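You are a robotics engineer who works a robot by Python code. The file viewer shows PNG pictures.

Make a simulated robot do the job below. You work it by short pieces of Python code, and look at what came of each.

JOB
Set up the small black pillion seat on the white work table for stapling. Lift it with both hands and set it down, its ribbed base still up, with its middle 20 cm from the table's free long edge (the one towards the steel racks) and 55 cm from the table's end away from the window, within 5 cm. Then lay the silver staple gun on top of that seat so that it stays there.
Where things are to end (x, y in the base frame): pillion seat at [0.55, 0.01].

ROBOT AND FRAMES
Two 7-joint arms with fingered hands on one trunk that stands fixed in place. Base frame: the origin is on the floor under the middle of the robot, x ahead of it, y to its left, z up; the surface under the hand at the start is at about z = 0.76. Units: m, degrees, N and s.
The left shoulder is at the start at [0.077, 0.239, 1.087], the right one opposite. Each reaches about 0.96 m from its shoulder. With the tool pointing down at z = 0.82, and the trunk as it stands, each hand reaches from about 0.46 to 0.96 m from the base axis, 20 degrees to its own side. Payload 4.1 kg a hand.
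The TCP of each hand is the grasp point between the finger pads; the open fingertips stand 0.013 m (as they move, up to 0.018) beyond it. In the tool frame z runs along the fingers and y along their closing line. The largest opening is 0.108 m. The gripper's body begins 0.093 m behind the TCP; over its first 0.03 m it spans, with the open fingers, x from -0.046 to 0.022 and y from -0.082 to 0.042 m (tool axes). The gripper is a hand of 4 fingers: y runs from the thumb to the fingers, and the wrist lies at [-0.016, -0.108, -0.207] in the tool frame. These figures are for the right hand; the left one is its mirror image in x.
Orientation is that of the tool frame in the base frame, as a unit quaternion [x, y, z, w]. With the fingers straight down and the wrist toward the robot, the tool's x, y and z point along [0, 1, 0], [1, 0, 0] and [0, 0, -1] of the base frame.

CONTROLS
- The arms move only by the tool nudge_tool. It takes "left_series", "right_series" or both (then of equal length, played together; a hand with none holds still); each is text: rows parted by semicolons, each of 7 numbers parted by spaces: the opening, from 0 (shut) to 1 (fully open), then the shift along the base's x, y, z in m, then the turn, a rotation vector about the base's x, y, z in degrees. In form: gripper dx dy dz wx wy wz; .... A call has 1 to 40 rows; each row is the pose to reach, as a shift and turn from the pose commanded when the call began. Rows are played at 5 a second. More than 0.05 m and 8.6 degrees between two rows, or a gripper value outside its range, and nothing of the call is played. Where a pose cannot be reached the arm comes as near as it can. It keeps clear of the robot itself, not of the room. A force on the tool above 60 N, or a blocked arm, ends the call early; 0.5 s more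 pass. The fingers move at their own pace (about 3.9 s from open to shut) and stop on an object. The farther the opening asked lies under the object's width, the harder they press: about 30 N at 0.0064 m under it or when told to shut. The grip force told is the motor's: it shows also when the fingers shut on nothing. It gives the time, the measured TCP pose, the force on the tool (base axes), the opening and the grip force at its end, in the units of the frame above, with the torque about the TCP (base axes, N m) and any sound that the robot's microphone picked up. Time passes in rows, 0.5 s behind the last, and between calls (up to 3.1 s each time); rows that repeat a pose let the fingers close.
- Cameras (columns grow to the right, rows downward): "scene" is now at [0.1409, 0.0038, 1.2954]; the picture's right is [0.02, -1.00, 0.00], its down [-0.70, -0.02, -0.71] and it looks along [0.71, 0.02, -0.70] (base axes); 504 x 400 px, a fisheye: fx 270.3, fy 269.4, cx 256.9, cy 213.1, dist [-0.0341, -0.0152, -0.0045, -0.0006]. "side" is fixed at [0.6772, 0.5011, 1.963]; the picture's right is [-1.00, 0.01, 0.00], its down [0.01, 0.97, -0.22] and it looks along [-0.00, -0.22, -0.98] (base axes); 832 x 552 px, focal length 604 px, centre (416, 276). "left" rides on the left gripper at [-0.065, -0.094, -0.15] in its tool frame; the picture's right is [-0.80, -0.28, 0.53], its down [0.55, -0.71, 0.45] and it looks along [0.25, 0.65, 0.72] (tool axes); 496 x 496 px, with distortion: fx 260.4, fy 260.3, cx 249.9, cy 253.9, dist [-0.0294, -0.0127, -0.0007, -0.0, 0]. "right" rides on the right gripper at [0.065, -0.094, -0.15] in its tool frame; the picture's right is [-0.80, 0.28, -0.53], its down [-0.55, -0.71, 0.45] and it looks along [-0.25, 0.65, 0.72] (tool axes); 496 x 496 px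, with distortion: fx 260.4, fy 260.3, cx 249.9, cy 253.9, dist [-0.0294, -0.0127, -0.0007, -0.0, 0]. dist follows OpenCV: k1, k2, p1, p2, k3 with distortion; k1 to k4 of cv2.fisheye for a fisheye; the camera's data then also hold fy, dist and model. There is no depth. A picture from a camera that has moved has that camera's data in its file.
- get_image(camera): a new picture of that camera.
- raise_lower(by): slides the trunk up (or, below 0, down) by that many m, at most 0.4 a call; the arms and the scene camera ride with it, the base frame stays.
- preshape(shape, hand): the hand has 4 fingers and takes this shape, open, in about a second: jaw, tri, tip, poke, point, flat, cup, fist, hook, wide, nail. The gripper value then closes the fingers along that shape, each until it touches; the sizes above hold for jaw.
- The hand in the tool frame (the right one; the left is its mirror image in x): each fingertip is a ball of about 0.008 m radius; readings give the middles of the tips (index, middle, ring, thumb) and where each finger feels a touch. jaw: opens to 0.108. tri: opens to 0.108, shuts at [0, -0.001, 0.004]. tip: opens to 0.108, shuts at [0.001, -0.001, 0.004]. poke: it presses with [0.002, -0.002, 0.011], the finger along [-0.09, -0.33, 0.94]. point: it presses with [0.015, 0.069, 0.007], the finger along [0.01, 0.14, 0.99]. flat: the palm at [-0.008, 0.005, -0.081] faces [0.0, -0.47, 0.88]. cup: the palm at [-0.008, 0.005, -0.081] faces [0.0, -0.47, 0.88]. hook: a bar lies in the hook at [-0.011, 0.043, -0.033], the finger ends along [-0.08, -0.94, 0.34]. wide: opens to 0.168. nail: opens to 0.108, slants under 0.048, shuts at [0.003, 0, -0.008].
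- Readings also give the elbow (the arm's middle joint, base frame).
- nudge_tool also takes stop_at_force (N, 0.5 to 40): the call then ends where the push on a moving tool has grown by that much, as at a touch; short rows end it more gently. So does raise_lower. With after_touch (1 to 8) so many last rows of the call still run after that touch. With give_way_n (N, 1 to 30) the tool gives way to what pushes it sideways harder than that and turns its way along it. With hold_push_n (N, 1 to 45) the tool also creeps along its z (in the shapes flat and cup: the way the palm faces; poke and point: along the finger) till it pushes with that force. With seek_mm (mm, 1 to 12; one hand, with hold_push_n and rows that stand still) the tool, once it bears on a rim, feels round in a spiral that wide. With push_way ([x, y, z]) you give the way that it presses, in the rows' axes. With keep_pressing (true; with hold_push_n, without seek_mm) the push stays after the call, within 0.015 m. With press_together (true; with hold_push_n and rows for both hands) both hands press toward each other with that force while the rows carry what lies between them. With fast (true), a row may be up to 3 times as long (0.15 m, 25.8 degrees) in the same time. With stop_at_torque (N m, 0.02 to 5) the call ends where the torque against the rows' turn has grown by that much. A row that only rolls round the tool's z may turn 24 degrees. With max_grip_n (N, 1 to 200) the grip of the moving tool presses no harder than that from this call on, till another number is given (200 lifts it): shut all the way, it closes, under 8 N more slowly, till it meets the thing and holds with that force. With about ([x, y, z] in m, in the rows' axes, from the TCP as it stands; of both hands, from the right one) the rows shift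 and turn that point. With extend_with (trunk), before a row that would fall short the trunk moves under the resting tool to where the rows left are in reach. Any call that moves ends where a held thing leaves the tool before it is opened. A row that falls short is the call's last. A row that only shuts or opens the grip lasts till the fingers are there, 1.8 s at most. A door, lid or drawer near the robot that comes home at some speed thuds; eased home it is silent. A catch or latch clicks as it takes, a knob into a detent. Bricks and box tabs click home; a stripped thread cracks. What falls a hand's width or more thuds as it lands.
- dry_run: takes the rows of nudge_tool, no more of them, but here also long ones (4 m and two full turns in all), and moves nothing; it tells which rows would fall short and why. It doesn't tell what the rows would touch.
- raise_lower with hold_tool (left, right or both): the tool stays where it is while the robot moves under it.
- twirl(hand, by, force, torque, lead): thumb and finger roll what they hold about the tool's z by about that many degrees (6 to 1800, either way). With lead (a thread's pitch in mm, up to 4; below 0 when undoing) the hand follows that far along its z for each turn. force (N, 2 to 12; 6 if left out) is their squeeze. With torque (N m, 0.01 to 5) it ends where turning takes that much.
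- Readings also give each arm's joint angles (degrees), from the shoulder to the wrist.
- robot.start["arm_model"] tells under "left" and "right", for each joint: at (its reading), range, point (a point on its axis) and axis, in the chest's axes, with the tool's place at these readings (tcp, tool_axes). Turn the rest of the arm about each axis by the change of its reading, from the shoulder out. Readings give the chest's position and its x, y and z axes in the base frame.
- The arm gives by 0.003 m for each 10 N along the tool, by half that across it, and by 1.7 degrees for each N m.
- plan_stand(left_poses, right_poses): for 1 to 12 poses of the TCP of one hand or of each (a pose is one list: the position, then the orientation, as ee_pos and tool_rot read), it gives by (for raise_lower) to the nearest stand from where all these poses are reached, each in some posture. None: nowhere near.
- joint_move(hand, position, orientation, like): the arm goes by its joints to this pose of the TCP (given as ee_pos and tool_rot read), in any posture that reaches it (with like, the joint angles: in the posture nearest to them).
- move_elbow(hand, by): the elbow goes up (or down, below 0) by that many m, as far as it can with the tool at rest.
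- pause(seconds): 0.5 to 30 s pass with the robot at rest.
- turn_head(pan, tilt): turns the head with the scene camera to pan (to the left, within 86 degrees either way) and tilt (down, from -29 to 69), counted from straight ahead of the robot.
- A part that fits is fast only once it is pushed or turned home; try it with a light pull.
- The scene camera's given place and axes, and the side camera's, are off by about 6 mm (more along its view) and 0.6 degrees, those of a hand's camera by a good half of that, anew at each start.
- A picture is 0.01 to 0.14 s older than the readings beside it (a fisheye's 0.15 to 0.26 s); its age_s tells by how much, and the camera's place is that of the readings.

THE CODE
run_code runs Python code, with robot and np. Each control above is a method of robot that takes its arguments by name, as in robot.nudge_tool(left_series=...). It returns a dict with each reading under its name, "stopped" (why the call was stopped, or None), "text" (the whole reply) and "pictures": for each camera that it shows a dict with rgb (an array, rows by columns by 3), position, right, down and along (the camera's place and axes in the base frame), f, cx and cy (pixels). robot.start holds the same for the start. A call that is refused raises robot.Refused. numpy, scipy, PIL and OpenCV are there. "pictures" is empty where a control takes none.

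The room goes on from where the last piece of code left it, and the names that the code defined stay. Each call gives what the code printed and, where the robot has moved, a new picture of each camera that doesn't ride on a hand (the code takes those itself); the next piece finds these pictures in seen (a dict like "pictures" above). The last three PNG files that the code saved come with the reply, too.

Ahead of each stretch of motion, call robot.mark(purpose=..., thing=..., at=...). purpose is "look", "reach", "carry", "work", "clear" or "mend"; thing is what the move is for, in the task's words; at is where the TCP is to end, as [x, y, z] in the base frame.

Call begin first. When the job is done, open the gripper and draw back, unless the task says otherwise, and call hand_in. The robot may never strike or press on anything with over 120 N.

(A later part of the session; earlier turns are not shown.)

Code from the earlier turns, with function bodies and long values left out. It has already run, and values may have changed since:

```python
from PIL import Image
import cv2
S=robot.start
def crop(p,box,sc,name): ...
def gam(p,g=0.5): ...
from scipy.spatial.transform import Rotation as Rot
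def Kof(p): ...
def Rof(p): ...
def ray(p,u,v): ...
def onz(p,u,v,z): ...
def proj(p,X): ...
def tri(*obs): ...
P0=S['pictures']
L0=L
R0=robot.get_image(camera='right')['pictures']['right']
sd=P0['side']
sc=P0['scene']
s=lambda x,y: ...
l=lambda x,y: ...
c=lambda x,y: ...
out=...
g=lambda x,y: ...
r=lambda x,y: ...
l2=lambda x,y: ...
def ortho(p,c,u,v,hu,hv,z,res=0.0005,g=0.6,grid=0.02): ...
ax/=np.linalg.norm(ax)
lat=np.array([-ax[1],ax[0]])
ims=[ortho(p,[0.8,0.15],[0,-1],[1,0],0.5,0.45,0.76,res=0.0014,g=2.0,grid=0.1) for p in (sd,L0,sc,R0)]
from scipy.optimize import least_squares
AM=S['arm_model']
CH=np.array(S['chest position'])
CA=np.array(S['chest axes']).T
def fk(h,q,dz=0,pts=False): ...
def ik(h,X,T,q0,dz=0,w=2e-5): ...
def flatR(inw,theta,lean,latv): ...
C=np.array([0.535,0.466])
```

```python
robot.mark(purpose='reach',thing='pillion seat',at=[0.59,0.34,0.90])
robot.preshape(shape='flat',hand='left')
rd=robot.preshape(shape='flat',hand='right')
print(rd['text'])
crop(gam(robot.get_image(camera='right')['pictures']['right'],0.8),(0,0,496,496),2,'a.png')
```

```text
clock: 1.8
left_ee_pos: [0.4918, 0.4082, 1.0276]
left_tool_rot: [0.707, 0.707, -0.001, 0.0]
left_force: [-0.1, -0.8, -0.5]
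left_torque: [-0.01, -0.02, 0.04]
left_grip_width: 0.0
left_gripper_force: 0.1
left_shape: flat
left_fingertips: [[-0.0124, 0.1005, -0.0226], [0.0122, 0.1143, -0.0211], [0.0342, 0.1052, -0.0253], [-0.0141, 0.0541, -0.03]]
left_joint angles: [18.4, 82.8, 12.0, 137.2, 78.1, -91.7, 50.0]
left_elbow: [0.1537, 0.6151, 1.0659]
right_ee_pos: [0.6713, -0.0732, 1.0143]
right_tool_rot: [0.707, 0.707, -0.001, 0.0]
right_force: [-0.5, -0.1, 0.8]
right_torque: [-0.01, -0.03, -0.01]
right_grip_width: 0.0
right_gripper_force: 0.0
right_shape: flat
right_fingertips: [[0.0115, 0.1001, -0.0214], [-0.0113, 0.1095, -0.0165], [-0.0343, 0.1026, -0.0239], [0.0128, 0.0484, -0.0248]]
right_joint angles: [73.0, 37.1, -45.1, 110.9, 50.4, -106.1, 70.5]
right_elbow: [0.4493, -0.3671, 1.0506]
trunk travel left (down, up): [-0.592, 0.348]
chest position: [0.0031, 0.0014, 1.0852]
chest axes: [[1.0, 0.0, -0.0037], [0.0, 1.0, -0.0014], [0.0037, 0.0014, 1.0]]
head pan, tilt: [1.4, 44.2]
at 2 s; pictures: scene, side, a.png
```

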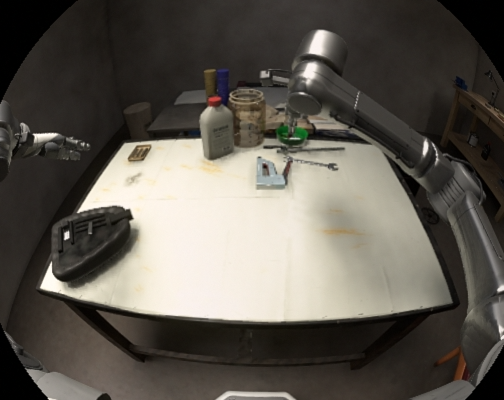

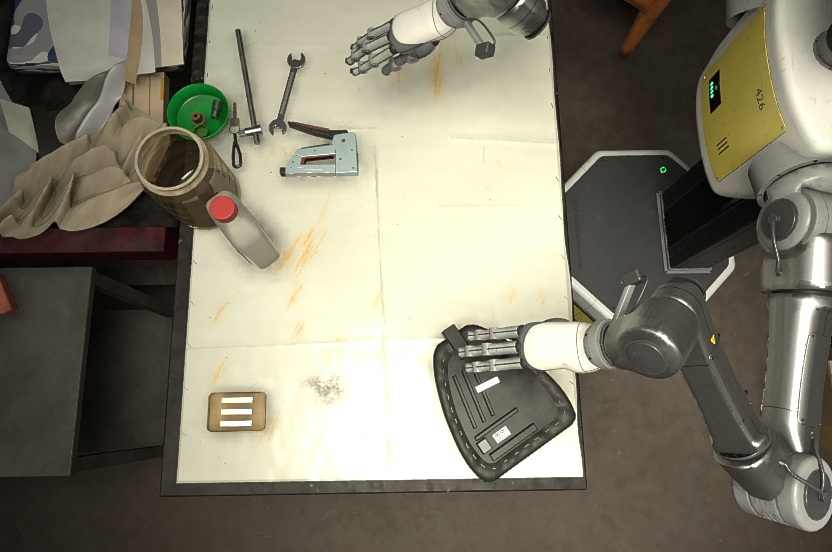

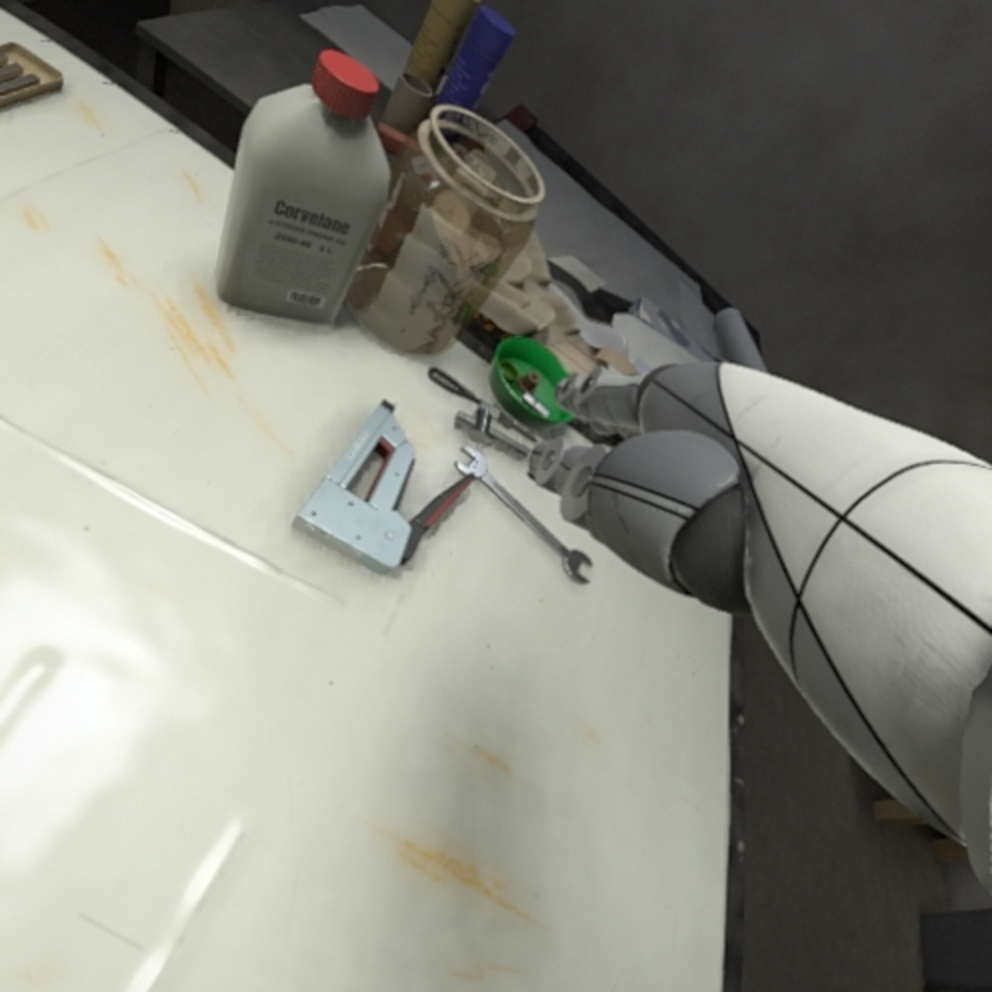

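```python
def pose(rd,h): return np.array(rd[h+'_ee_pos']),Rot.from_quat(rd[h+'_tool_rot']).as_matrix()
def Rz(a): return Rot.from_euler('z',a,degrees=True).as_matrix()
def ser(p0,path,g=1):
    X0,T0=p0;rows=[];gs=np.broadcast_to(g,len(path))
    for (X,T),gg in zip(path,gs):
        w=Rot.from_matrix(T@T0.T).as_rotvec(degrees=True)
        rows.append('%.3f %.4f %.4f %.4f %.2f %.2f %.2f'%(gg,*(X-X0),*w))
    return '; '.join(rows)
def steps(p0,path):
    a=[p0]+list(path)
    return max(np.linalg.norm(b[0]-c[0]) for b,c in zip(a,a[1:])),max(np.degrees(Rot.from_matrix(b[1]@c[1].T).magnitude()) for b,c in zip(a,a[1:]))
def ease(t): t=np.clip(t,0,1); return t*t*(3-2*t)
def bez(P,t):
    P=[np.array(p,float) for p in P]
    while len(P)>1: P=[(1-t)*a+t*b for a,b in zip(P,P[1:])]
    return P[0]
def curve(p0,p1,n,via=(),rend=1.0):
    w=Rot.from_matrix(p1[1]@p0[1].T).as_rotvec()
    return [(bez([p0[0],*via,p1[0]],ease(k/n)),Rot.from_rotvec(w*ease(k/n/rend)).as_matrix()@p0[1]) for k in range(1,n+1)]
ax3=np.r_[ax,0];lat3=np.r_[lat,0];up=np.array([0,0,1.]);C3=np.r_[C,0]
tipsL=np.array(rd['left_fingertips']);tipsR=tipsL*[-1,1,1]
def seatc(X): X=np.atleast_2d(X)-C3; return np.c_[X@ax3,X@lat3,X[:,2]]
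TR=flatR(-ax,28,14,lat); TL=Rz(3)@flatR(ax,18,12,lat)
XR=C3+ax3*0.137+lat3*(-0.001)+up*0.781-TR@tipsR[1]
XL=C3-ax3*0.138+lat3*0.000+up*0.787-TL@tipsL[1]
print(seatc(XR),seatc(XR+tipsR@TR.T),seatc(XL),seatc(XL+tipsL@TL.T),sep='\n')
preR=XR+ax3*0.035+up*0.02; preL=XL-ax3*0.035+up*0.02
pL,pR=pose(rd,'left'),pose(rd,'right')
pathL=curve(pL,(preL,TL),22,via=[preL-ax3*0.02+up*0.11],rend=0.95)
pathR=curve(pR,(preR,TR),22,via=[preR+ax3*0.08+up*0.05],rend=0.95)
print(steps(pL,pathL),steps(pR,pathR))
for (a,A),(b,B) in list(zip(pathL,pathR))[::2]: print(seatc(a+A@tipsL[1]),seatc(b+B@tipsR[1]))
print(robot.dry_run(left_series=ser(pL,pathL+[(XL,TL)]),right_series=ser(pR,pathR+[(XR-0.01*ax3,TR)]))['text'])
```

```text
[[ 0.1157 -0.0168  0.8948]]
[[ 0.1385  0.0195  0.8003]
 [ 0.137  -0.001   0.781 ]
 [ 0.1412 -0.0245  0.7845]
 [ 0.1458  0.01    0.8458]]
[[-0.0967 -0.0085  0.896 ]]
[[-0.1382  0.0212  0.8057]
 [-0.138  -0.      0.787 ]
 [-0.1393 -0.0236  0.7919]
 [-0.1369  0.0132  0.852 ]]
(np.float64(0.01646480106449417), np.float64(9.470107296936048)) (np.float64(0.03308426017013333), np.float64(6.999806116345714))
[[0.0736 0.0362 1.0479]] [[ 0.5959 -0.0888  1.0336]]
[[0.0489 0.0463 1.043 ]] [[ 0.5737 -0.0763  1.0211]]
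[[0.0062 0.061  1.0313]] [[ 0.5342 -0.0563  0.9983]]
[[-0.046   0.0736  1.0105]] [[ 0.4823 -0.0344  0.9675]]
[[-0.0981  0.0784  0.9807]] [[ 0.4231 -0.0152  0.9322]]
[[-0.1411  0.0725  0.9442]] [[ 0.3615 -0.0019  0.8965]]
[[-0.1692  0.0573  0.9056]] [[0.3026 0.0049 0.8642]]
[[-0.1814  0.0373  0.8698]] [[0.2511 0.006  0.838 ]]
[[-0.1816  0.0183  0.8402]] [[0.2109 0.0037 0.8191]]
[[-0.1766  0.0047  0.8192]] [[0.1844 0.0004 0.8071]]
[[-0.1732 -0.      0.8083]] [[ 0.173  -0.001   0.8016]]
every row is in reach
left fingertips at the last pose, as now bent (base frame): [[0.477, 0.593, 0.807], [0.459, 0.581, 0.789], [0.438, 0.569, 0.793], [0.47, 0.587, 0.854]]
right fingertips at the last pose, as now bent (base frame): [[0.618, 0.37, 0.802], [0.599, 0.363, 0.786], [0.583, 0.343, 0.787], [0.611, 0.359, 0.851]]
at 2 s; pictures: scene, side
```

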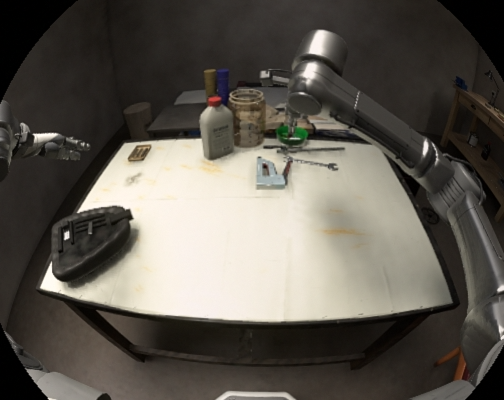

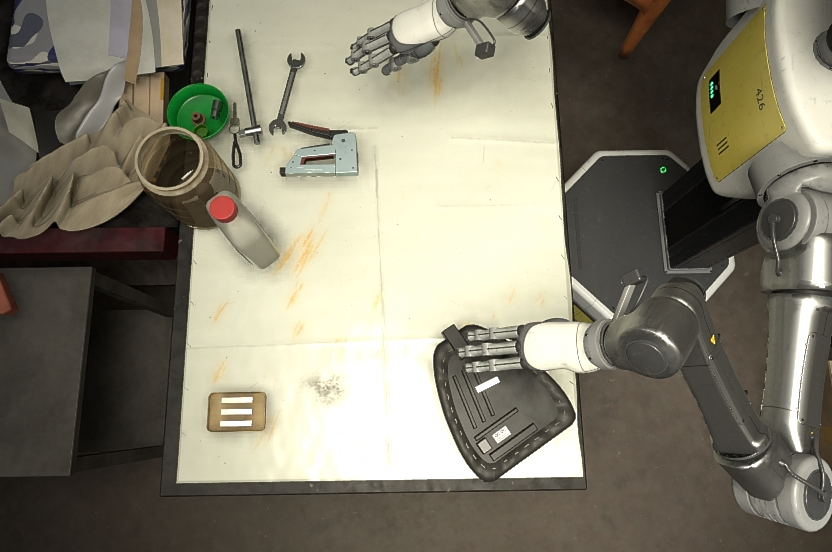

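```python
pathL=curve(pL,(preL,TL),26,via=[preL-ax3*0.02+up*0.11],rend=0.95)
pathR=curve(pR,(preR,TR),26,via=[preR+ax3*0.08+up*0.05],rend=0.95)
G=np.array([0.55,0.01,0]);TURN=-25
def moved(p,t,h): return (C3+(G-C3)*t+Rz(TURN*t)@(p[0]-C3)+up*h,Rz(TURN*t)@p[1])
key=[(0,0),(0,.06),(.25,.07),(.5,.07),(.75,.07),(1,.05),(1,0)]
d=robot.dry_run(left_series=ser(pL,pathL+[moved((XL,TL),*k) for k in key]),right_series=ser(pR,pathR+[moved((XR,TR),*k) for k in key]))
print(d['text'],steps(pL,pathL))
if 'every row is in reach' in d['text']:
    robot.mark(purpose='reach',thing='pillion seat',at=preR.round(3).tolist())
    rd=robot.nudge_tool(left_series=ser(pL,pathL),right_series=ser(pR,pathR));print(rd['text'])
    L1=robot.get_image(camera='left')['pictures']['left'];R1=robot.get_image(camera='right')['pictures']['right']
    crop(gam(L1,0.7),(0,0,496,496),2,'a.png');crop(gam(R1,0.7),(0,0,496,496),2,'b.png')
```

```text
every row is in reach
left fingertips at the last pose, as now bent (base frame): [[0.551, 0.15, 0.807], [0.53, 0.146, 0.789], [0.505, 0.144, 0.793], [0.543, 0.147, 0.854]]
right fingertips at the last pose, as now bent (base frame): [[0.586, -0.123, 0.802], [0.565, -0.121, 0.786], [0.543, -0.132, 0.787], [0.575, -0.13, 0.851]] (np.float64(0.013982457707897617), np.float64(8.01390642514025))
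clock: 8.3
left_ee_pos: [0.4556, 0.5706, 0.9174]
left_tool_rot: [-0.172, 0.745, -0.584, 0.274]
left_force: [0.5, -0.6, 0.1]
left_torque: [0.01, 0.03, 0.02]
left_grip_width: 0.0
left_gripper_force: 0.1
left_shape: flat
left_fingertips: [[-0.0124, 0.1005, -0.0226], [0.0122, 0.1143, -0.0211], [0.0342, 0.1052, -0.0253], [-0.0141, 0.0541, -0.03]]
left_joint angles: [-15.8, 59.8, 43.7, 111.2, 99.4, -88.7, 124.8]
left_elbow: [0.0155, 0.58, 0.9145]
right_ee_pos: [0.5997, 0.3295, 0.9172]
right_tool_rot: [-0.649, -0.281, 0.117, 0.697]
right_force: [0.6, -0.3, -0.6]
right_torque: [0.0, -0.01, 0.03]
right_grip_width: 0.1038
right_gripper_force: 0.1
right_shape: flat
right_fingertips: [[0.0125, 0.1035, -0.0275], [-0.0109, 0.1157, -0.021], [-0.0346, 0.1055, -0.027], [0.0144, 0.0529, -0.0297]]
right_joint angles: [75.8, -0.3, -45.0, 56.8, 99.1, -70.4, 108.2]
right_elbow: [0.4413, -0.1223, 0.9992]
left joints allow a turn about the tool's z of: [220.0, -90.0]
right joints allow a turn about the tool's z of: [10.0, -110.0]
trunk travel left (down, up): [-0.592, 0.348]
chest position: [0.0035, 0.0022, 1.0849]
chest axes: [[1.0, 0.0, -0.0032], [0.0, 1.0, -0.0029], [0.0032, 0.0029, 1.0]]
head pan, tilt: [1.3, 44.2]
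at 8 s; pictures: scene, side, a.png, b.png
```

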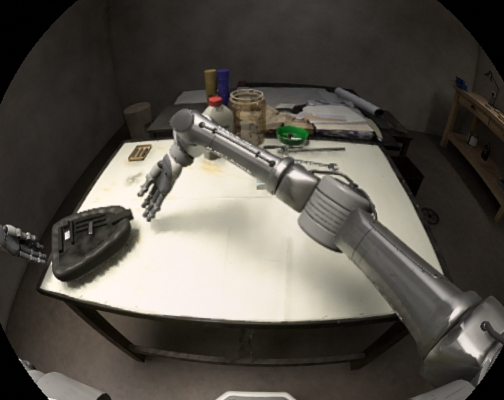

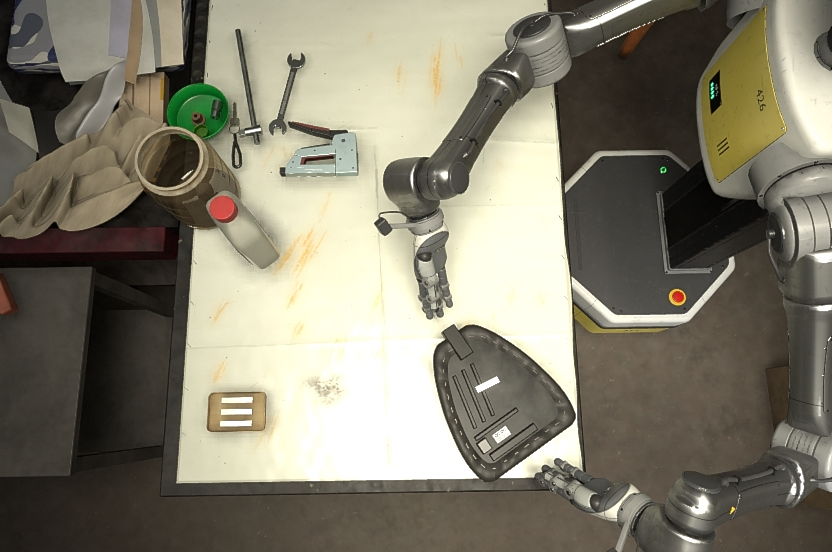

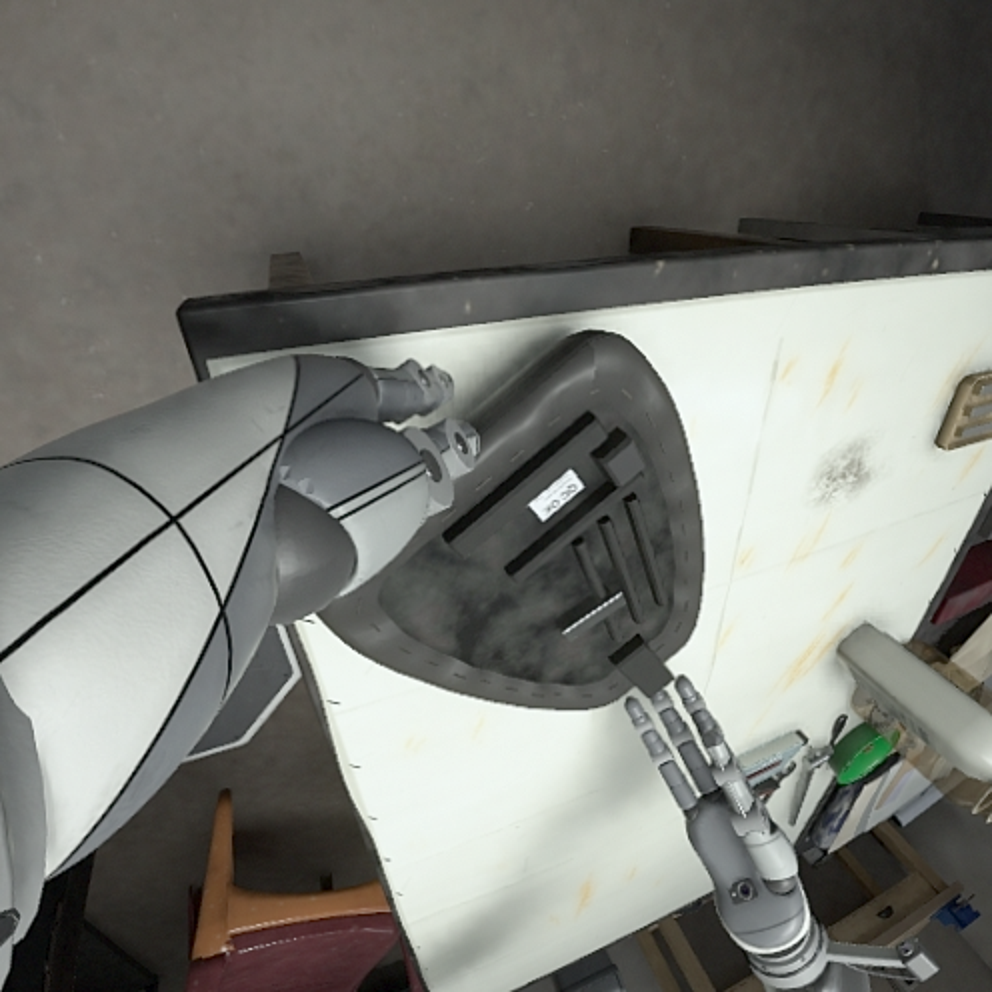

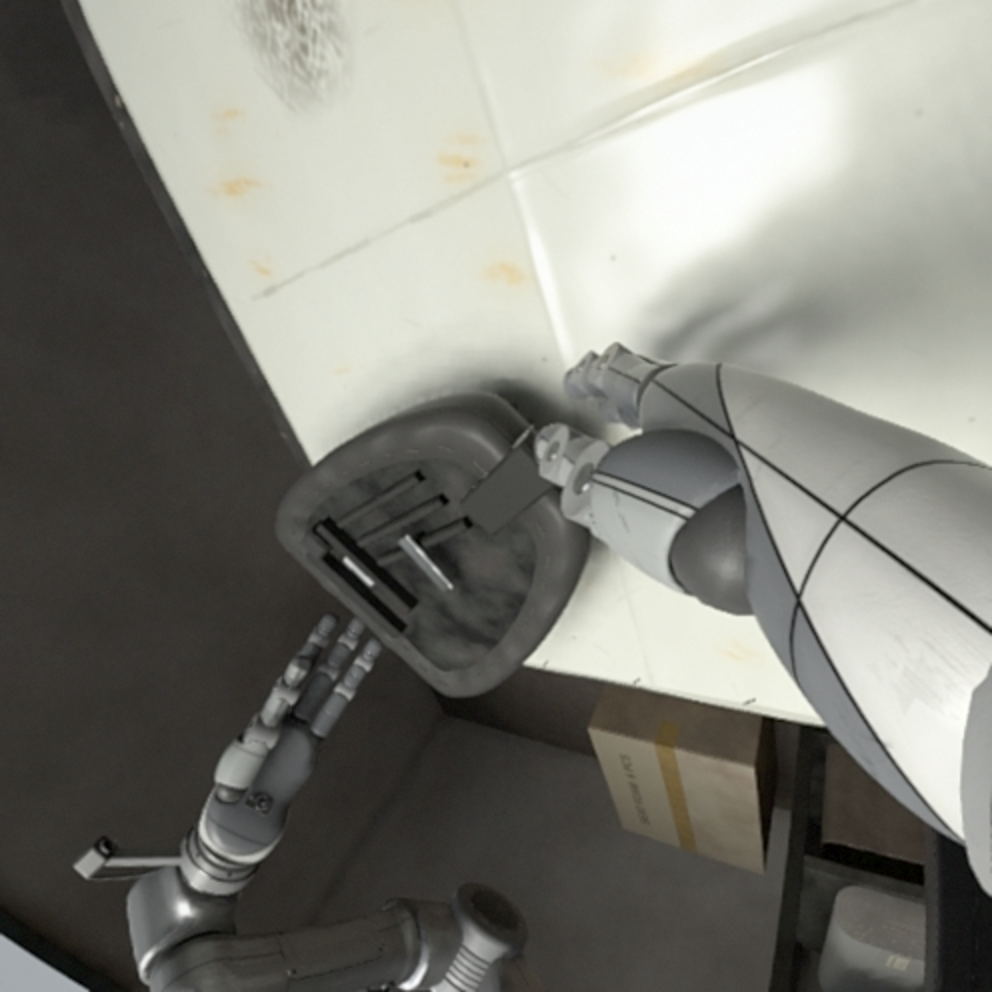

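```python
crop(gam(L1,0.55),(200,150,370,370),5,'a.png');crop(gam(R1,0.55),(130,170,320,360),5,'b.png')
ims=[ortho(p,C,ax,lat,0.2,0.14,0.825,res=0.0006) for p in (seen['side'],L0,L1,R1)]
Image.fromarray(np.vstack([np.hstack(ims[:2]),np.hstack(ims[2:])])).save('c.png')
def tips(rd,h):
    X,T=pose(rd,h);return X+np.array(rd[h+'_fingertips'])@T.T
print(seatc(tips(rd,'left')),seatc(tips(rd,'right')),sep='\n')
print(preL,preR)
print(proj(L1,tips(rd,'right'))*2+1,proj(R1,tips(rd,'left'))*2+1)
```

```text
[[-0.1722  0.0202  0.8269]
 [-0.1719 -0.001   0.8083]
 [-0.1733 -0.0247  0.8132]
 [-0.171   0.0122  0.8732]]
[[ 0.1773  0.0167  0.8197]
 [ 0.1708 -0.003   0.8023]
 [ 0.1768 -0.0285  0.8065]
 [ 0.1795  0.0064  0.8693]]
[0.4561 0.5717 0.916 ] [0.6031 0.3305 0.9148]
[[679.6313 689.6018]
 [647.5588 685.6901]
 [630.1809 709.5141]
 [708.3465 745.5616]] [[327.9453 625.0359]
 [358.0635 626.47  ]
 [372.4949 647.5912]
 [298.1911 668.7352]]
at 8 s; pictures: a.png, b.png, c.png
```

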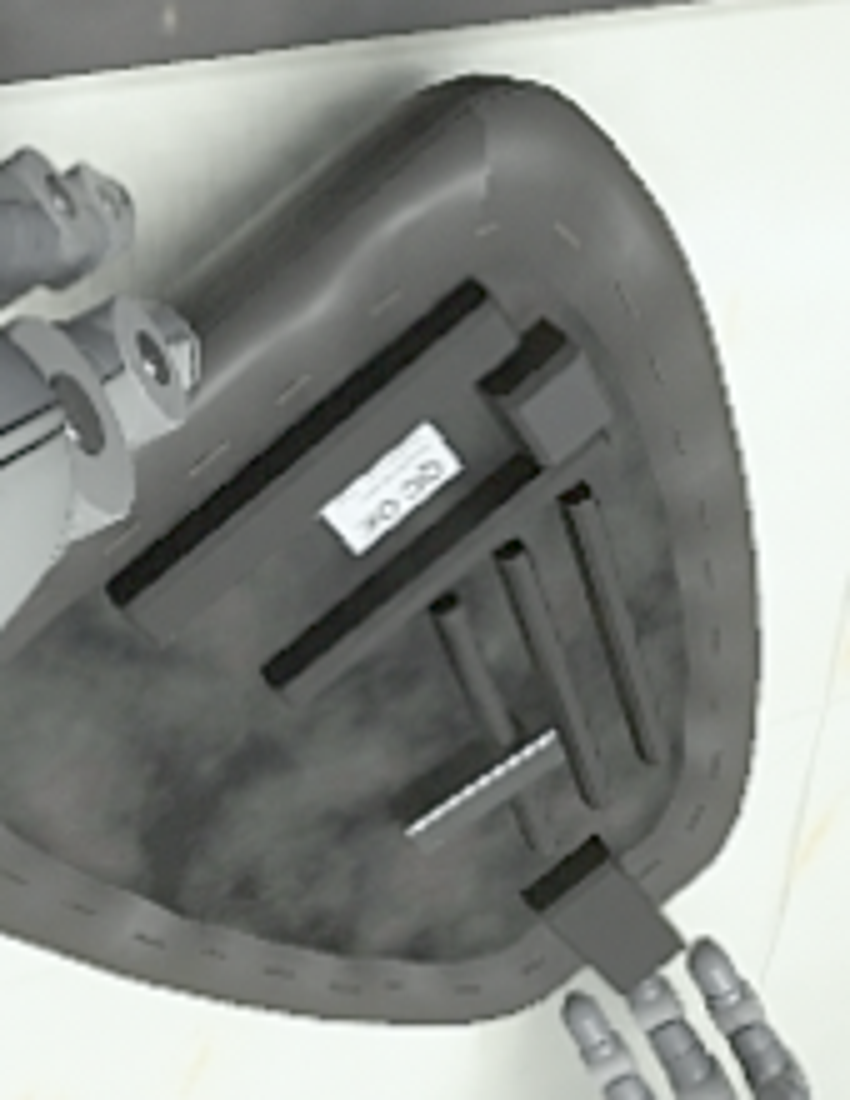

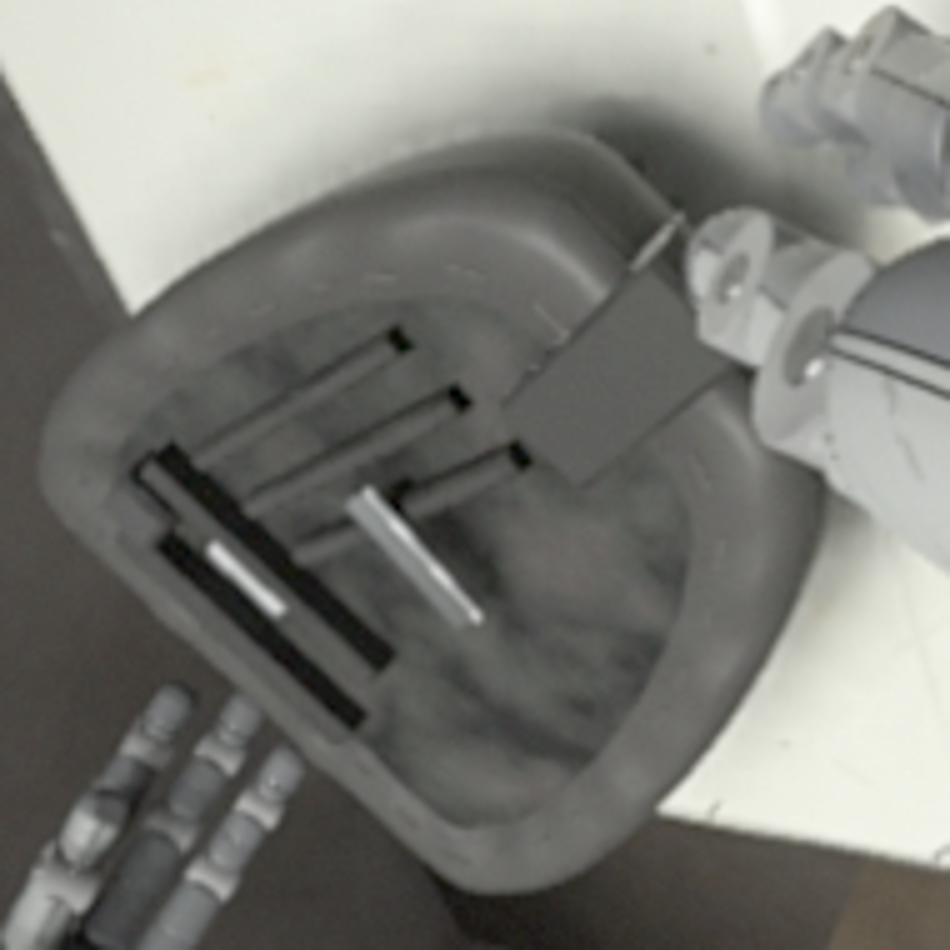

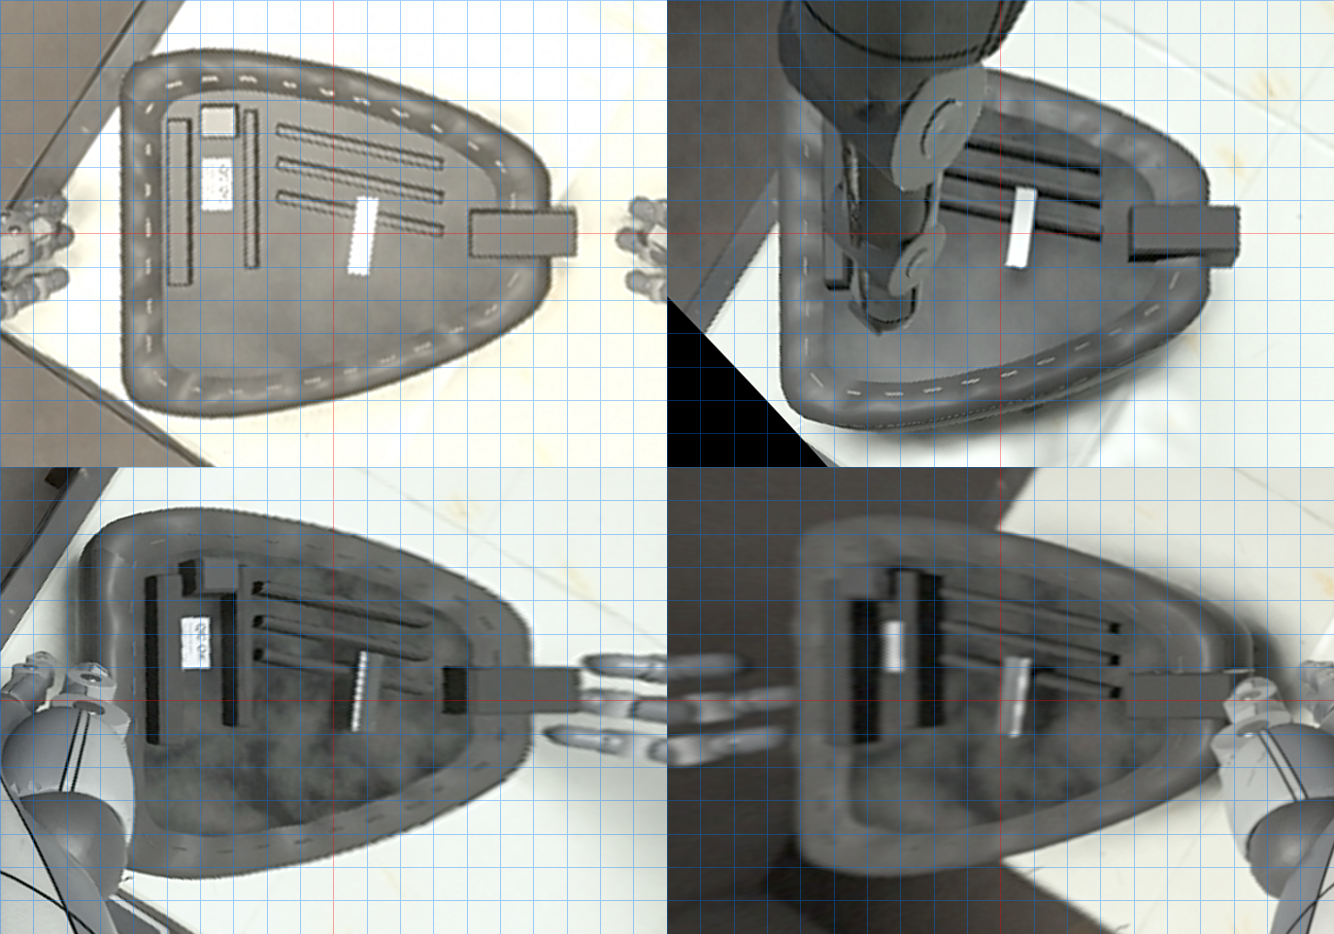

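```python
a=lambda x,y:(L1,200+x/5-.5,150+y/5-.5)
b=lambda x,y:(R1,130+x/5-.5,170+y/5-.5)
def T_(n,*o):
    X,e=tri(*o);print(n,seatc(X)[0],e)
T_('tongue in far',a(612,858),b(503,408),l(452,207))
T_('tongue in near',a(542,915),b(578,487),l(515,238))
T_('tongue out far',a(686,945),b(683,238),l(533,66))
T_('tongue out far low',b(681,213),s(160,163))
T_('tongue out near low',l(607,105),s(218,120))
T_('bar far',a(562,745),b(358,497),l(350,338))
T_('bar near',a(415,848),b(468,622),l(437,413))
T_('thin rib near',a(282,696),b(372,680))
T_('thick rib near',a(160,648),b(350,732))
T_('block',a(610,432),b(133,470))
T_('rib1 end',a(648,762),b(392,340),l(378,222))
T_('rib3 end',a(535,850),b(512,458),l(459,265))
T_('label',a(430,421),b(208,548))
T_('wide seam',a(300,185),s(480,866))
T_('nose seam',b(640,180),s(160,203))
T_('table cross',(R1,507/2-.5,172/2-.5),l2(607,470),(L1,731/2-.5,581/2-.5))
T_('table spot',(R1,466/2-.5,163/2-.5),l2(589,471))
T_('table smear',(R1,296/2-.5,30/2-.5),l2(507,443),(L1,843/2-.5,470/2-.5))
```

```text
tongue in far [0.0788 0.017  0.8259] [0.0025, 0.0015, 0.0013]
tongue in near [ 0.0784 -0.0096  0.826 ] [0.0025, 0.0012, 0.003]
tongue out far [0.1456 0.0171 0.8235] [0.0032, 0.0024, 0.0021]
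tongue out far low [0.1454 0.016  0.817 ] [0.0026, 0.0026]
tongue out near low [ 0.1444 -0.014   0.8122] [0.0026, 0.0026]
bar far [0.0171 0.0262 0.8292] [0.0026, 0.001, 0.0018]
bar near [ 0.0115 -0.0192  0.8299] [0.001, 0.0005, 0.0014]
thin rib near [-0.0555 -0.0158  0.8248] [0.0005, 0.0005]
thick rib near [-0.0902 -0.0262  0.825 ] [0.0005, 0.0005]
block [-0.0579  0.0803  0.828 ] [0.0012, 0.0012]
rib1 end [0.0613 0.0451 0.8201] [0.0002, 0.0005, 0.0006]
rib3 end [0.0609 0.0044 0.8201] [0.0007, 0.0008, 0.0003]
label [-0.0837  0.05    0.8156] [0.0012, 0.0012]
wide seam [-0.135   0.0606  0.7883] [0.0007, 0.0007]
nose seam [0.1341 0.025  0.8048] [0.0042, 0.0042]
table cross [0.1963 0.1183 0.7551] [0.0032, 0.0009, 0.0038]
table spot [0.1872 0.1336 0.7593] [0.0001, 0.0001]
table smear [0.1782 0.2589 0.757 ] [0.0099, 0.0125, 0.0089]
at 8 s; pictures: none, as the robot has not moved
```

```python
def show(rd,keys=('ee_pos','force','torque','touch','grip')):
    print('stopped:',rd['stopped'])
    for ln in rd['text'].split('\n'):
        if not any(k in ln for k in('chest','trunk travel','head pan','elbow','joints allow','_shape')): print(ln)
tipsR=np.array(rd['right_fingertips'])
XR=C3+ax3*0.140+lat3*0.001+up*0.779-TR@tipsR[1]
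XL=C3-ax3*0.142+lat3*0.004+up*0.784-TL@tipsL[1]
cL,cR=(preL,TL),(preR,TR)
robot.mark(purpose='reach',thing='pillion seat',at=XR.round(3).tolist())
rd=robot.nudge_tool(left_series=ser(cL,curve(cL,(XL,TL),6,via=[XL-0.02*ax3])),right_series=ser(cR,curve(cR,(XR,TR),6,via=[XR+0.02*ax3])))
print(seatc(tips(rd,'left')),seatc(tips(rd,'right')),rd['left_force'],rd['right_force'],sep='\n')
if not rd['stopped']:
    z='; '.join(['1 0 0 0 0 0 0']*6)
    rd=robot.nudge_tool(left_series=z,right_series=z,hold_push_n=16,press_together=True,about=(C3+up*0.795-pose(rd,'right')[0]).round(4).tolist())
show(rd);print(seatc(tips(rd,'left')),seatc(tips(rd,'right')),sep='\n')
L2=robot.get_image(camera='left')['pictures']['left'];R2=robot.get_image(camera='right')['pictures']['right']
crop(gam(L2,0.6),(130,130,400,400),3,'a.png');crop(gam(R2,0.6),(100,130,370,400),3,'b.png')
crop(gam(robot.get_image(camera='scene')['pictures']['scene'],0.6),(0,160,200,310),5,'c.png')
```

```text
[[-0.1419  0.0252  0.8055]
 [-0.1417  0.004   0.7869]
 [-0.143  -0.0196  0.7918]
 [-0.1408  0.0172  0.8518]]
[[ 0.1472  0.018   0.7973]
 [ 0.1406 -0.0018  0.7798]
 [ 0.1465 -0.0273  0.784 ]
 [ 0.1494  0.0077  0.8469]]
[-0.8, -0.9, 0.1]
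[0.0, 0.0, 0.1]
stopped: None
clock: 11.5
left_ee_pos: [0.4852, 0.5314, 0.893]
left_tool_rot: [-0.174, 0.755, -0.572, 0.27]
left_force: [-3.6, 5.6, 0.7]
left_mean force: [-2.73, 4.4, 1.33]
left_torque: [0.72, 0.42, 0.11]
left_grip_width: 0.0
left_gripper_force: 0.1
left_fingertips: [[-0.0131, 0.1069, -0.0299], [0.0122, 0.1175, -0.0238], [0.0347, 0.1073, -0.0301], [-0.0141, 0.0541, -0.03]]
left_touch: [[-0.0128, 0.1023, -0.0253], [0.0125, 0.1147, -0.0205], [0.0354, 0.1063, -0.0254], -]
left_joint angles: [-13.0, 59.1, 35.7, 116.0, 93.4, -84.4, 130.2]
right_ee_pos: [0.5758, 0.3718, 0.8923]
right_tool_rot: [-0.658, -0.28, 0.111, 0.69]
right_force: [4.6, -6.9, -0.7]
right_mean force: [2.13, -3.97, -0.46]
right_torque: [-0.57, -0.36, -0.29]
right_grip_width: 0.0
right_gripper_force: 0.1
right_fingertips: [[0.0134, 0.1077, -0.0297], [-0.0109, 0.1157, -0.021], [-0.0346, 0.1055, -0.027], [0.0144, 0.0529, -0.0297]]
right_touch: [[0.014, 0.0874, -0.0398], -, -, -]
right_joint angles: [79.8, -2.7, -55.5, 54.0, 105.6, -61.6, 108.6]
[[-0.1346  0.0248  0.7994]
 [-0.1298  0.0027  0.7827]
 [-0.1327 -0.0218  0.7891]
 [-0.1235  0.0155  0.8502]]
[[ 0.1338  0.0213  0.7917]
 [ 0.1251 -0.0003  0.7779]
 [ 0.1306 -0.0258  0.7822]
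 [ 0.1324  0.0091  0.8451]]
at 12 s; pictures: scene, side, a.png, b.png, c.png
```

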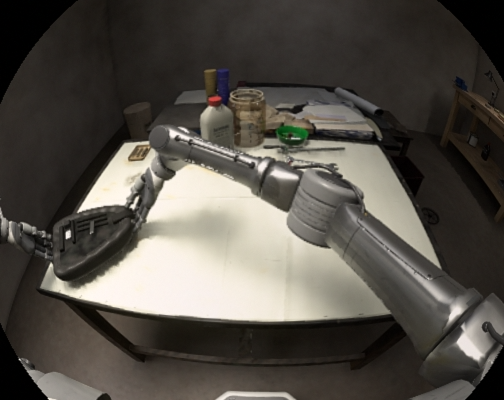

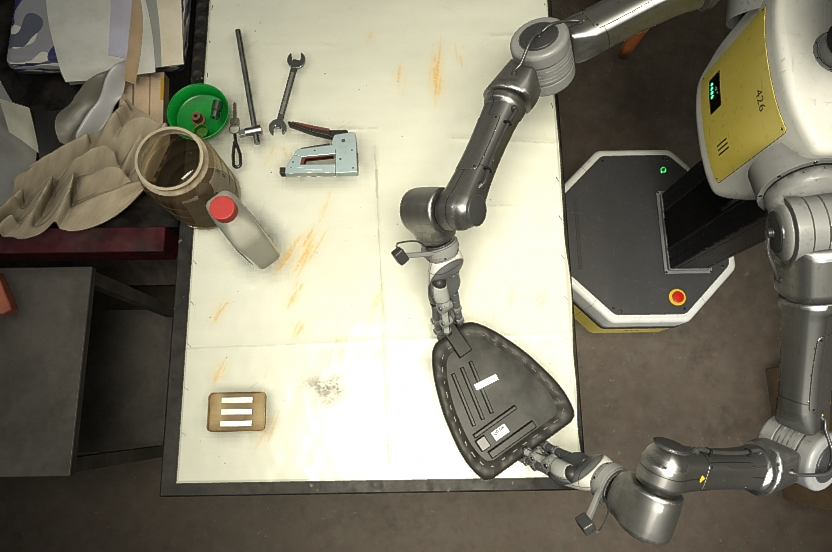

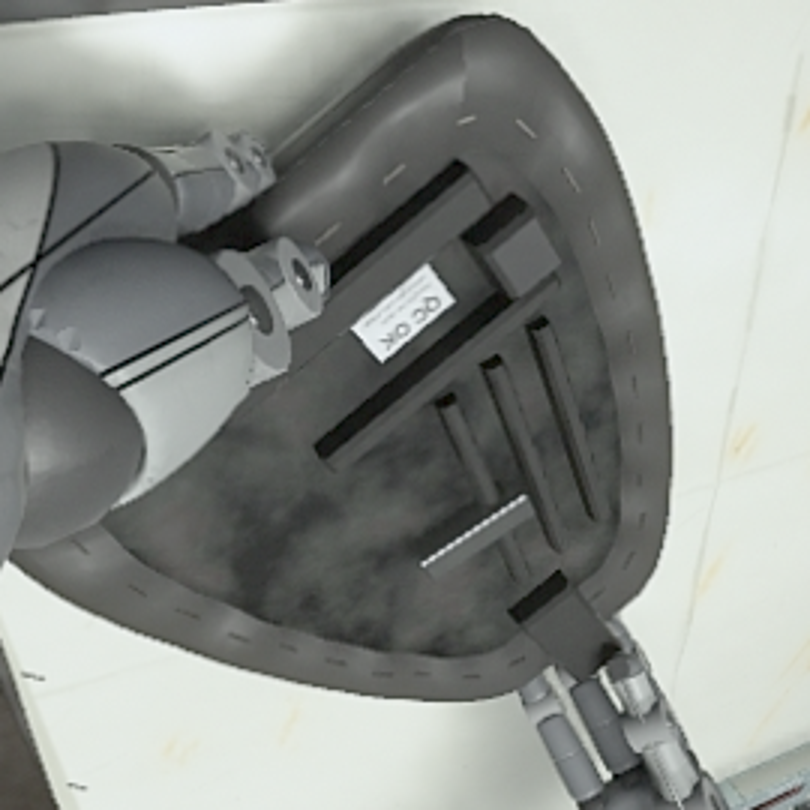

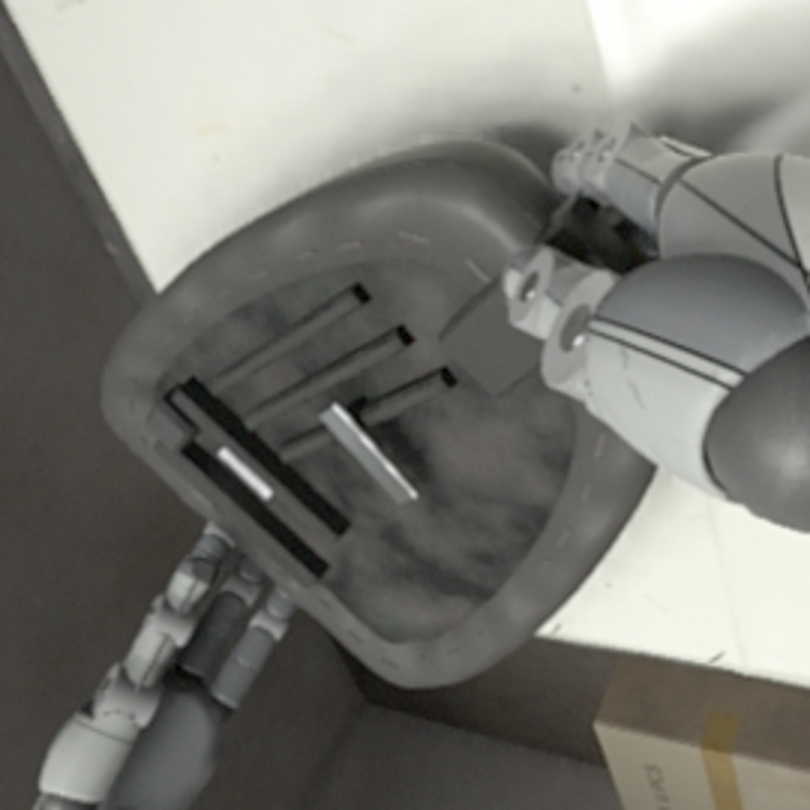

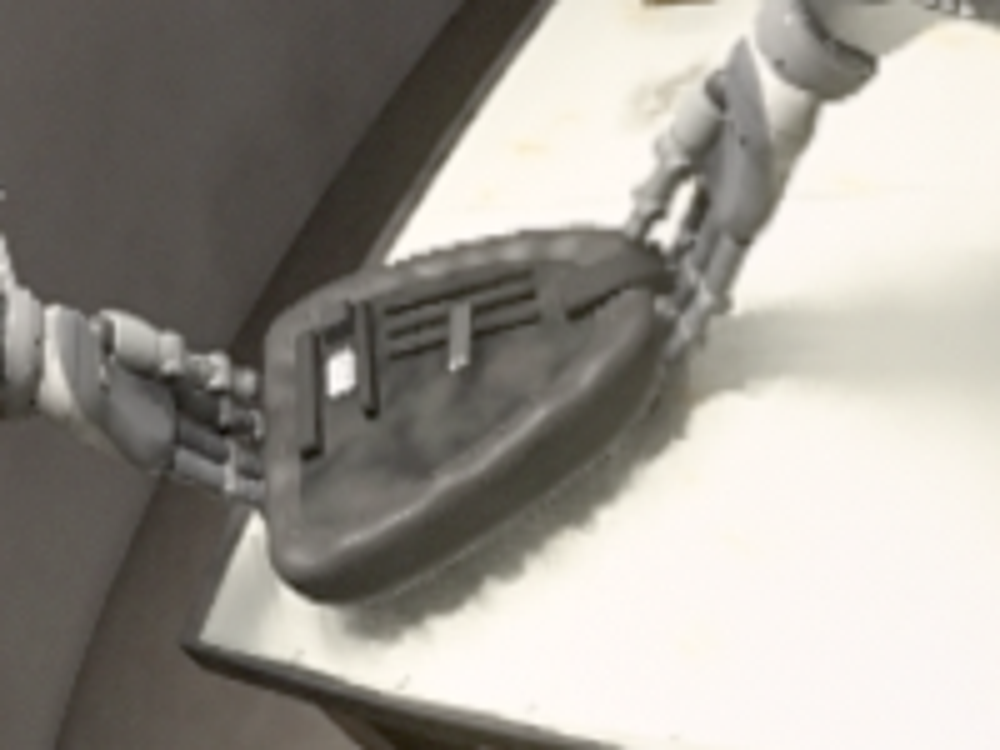

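```python
def midpt(rd): return (tips(rd,'left')[:3].mean(0)+tips(rd,'right')[:3].mean(0))/2
robot.mark(purpose='carry',thing='pillion seat',at=moved(pose(rd,'right'),1,0)[0].round(3).tolist())
rows='; '.join('1 0 0 %.4f 0 0 0'%z for z in [0,0,0,0,0.001,0.004,0.010,0.018,0.027,0.035])
rd=robot.nudge_tool(left_series=rows,right_series=rows,hold_push_n=18,press_together=True,about=(midpt(rd)-pose(rd,'right')[0]).round(4).tolist())
show(rd);print(seatc(tips(rd,'left')),seatc(tips(rd,'right')),sep='\n')
L3=robot.get_image(camera='left')['pictures']['left'];R3=robot.get_image(camera='right')['pictures']['right']
crop(gam(L3,0.6),(130,130,400,400),3,'a.png');crop(gam(R3,0.6),(100,130,370,400),3,'b.png')
crop(gam(robot.get_image(camera='scene')['pictures']['scene'],0.6),(0,160,200,310),5,'c.png')
```

```text
stopped: None
clock: 14.0
left_ee_pos: [0.4878, 0.5282, 0.927]
left_tool_rot: [-0.179, 0.764, -0.562, 0.263]
left_force: [-11.9, 15.9, -5.2]
left_torque: [1.33, 1.06, 0.14]
left_grip_width: 0.0
left_gripper_force: 0.0
left_fingertips: [[-0.0133, 0.1054, -0.0273], [0.0116, 0.1134, -0.0215], [0.0361, 0.1057, -0.0252], [-0.0141, 0.0541, -0.03]]
left_touch: [[-0.0132, 0.1019, -0.0227], [0.011, 0.1108, -0.0157], [0.035, 0.1034, -0.0207], -]
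left_joint angles: [-12.1, 62.7, 37.4, 117.2, 95.4, -86.5, 134.3]
right_ee_pos: [0.5778, 0.3772, 0.9282]
right_tool_rot: [-0.667, -0.28, 0.103, 0.682]
right_force: [11.7, -15.3, 0.1]
right_torque: [-1.15, -0.81, -0.55]
right_grip_width: 0.0
right_gripper_force: 0.1
right_fingertips: [[0.0135, 0.105, -0.0277], [-0.0109, 0.1157, -0.021], [-0.0346, 0.1055, -0.027], [0.0136, 0.0532, -0.0298]]
right_touch: [[0.013, 0.0814, -0.0434], -, -, [0.0119, 0.0603, -0.0287]]
right_joint angles: [82.6, -1.3, -55.1, 56.9, 104.6, -62.1, 113.5]
[[-0.1305  0.0244  0.8356]
 [-0.1258  0.002   0.8217]
 [-0.1265 -0.0237  0.8249]
 [-0.1207  0.0155  0.8852]]
[[ 0.1313  0.0253  0.8311]
 [ 0.1247  0.0045  0.8145]
 [ 0.1298 -0.0212  0.8188]
 [ 0.1306  0.0127  0.8814]]
at 14 s; pictures: scene, side, a.png, b.png, c.png
```

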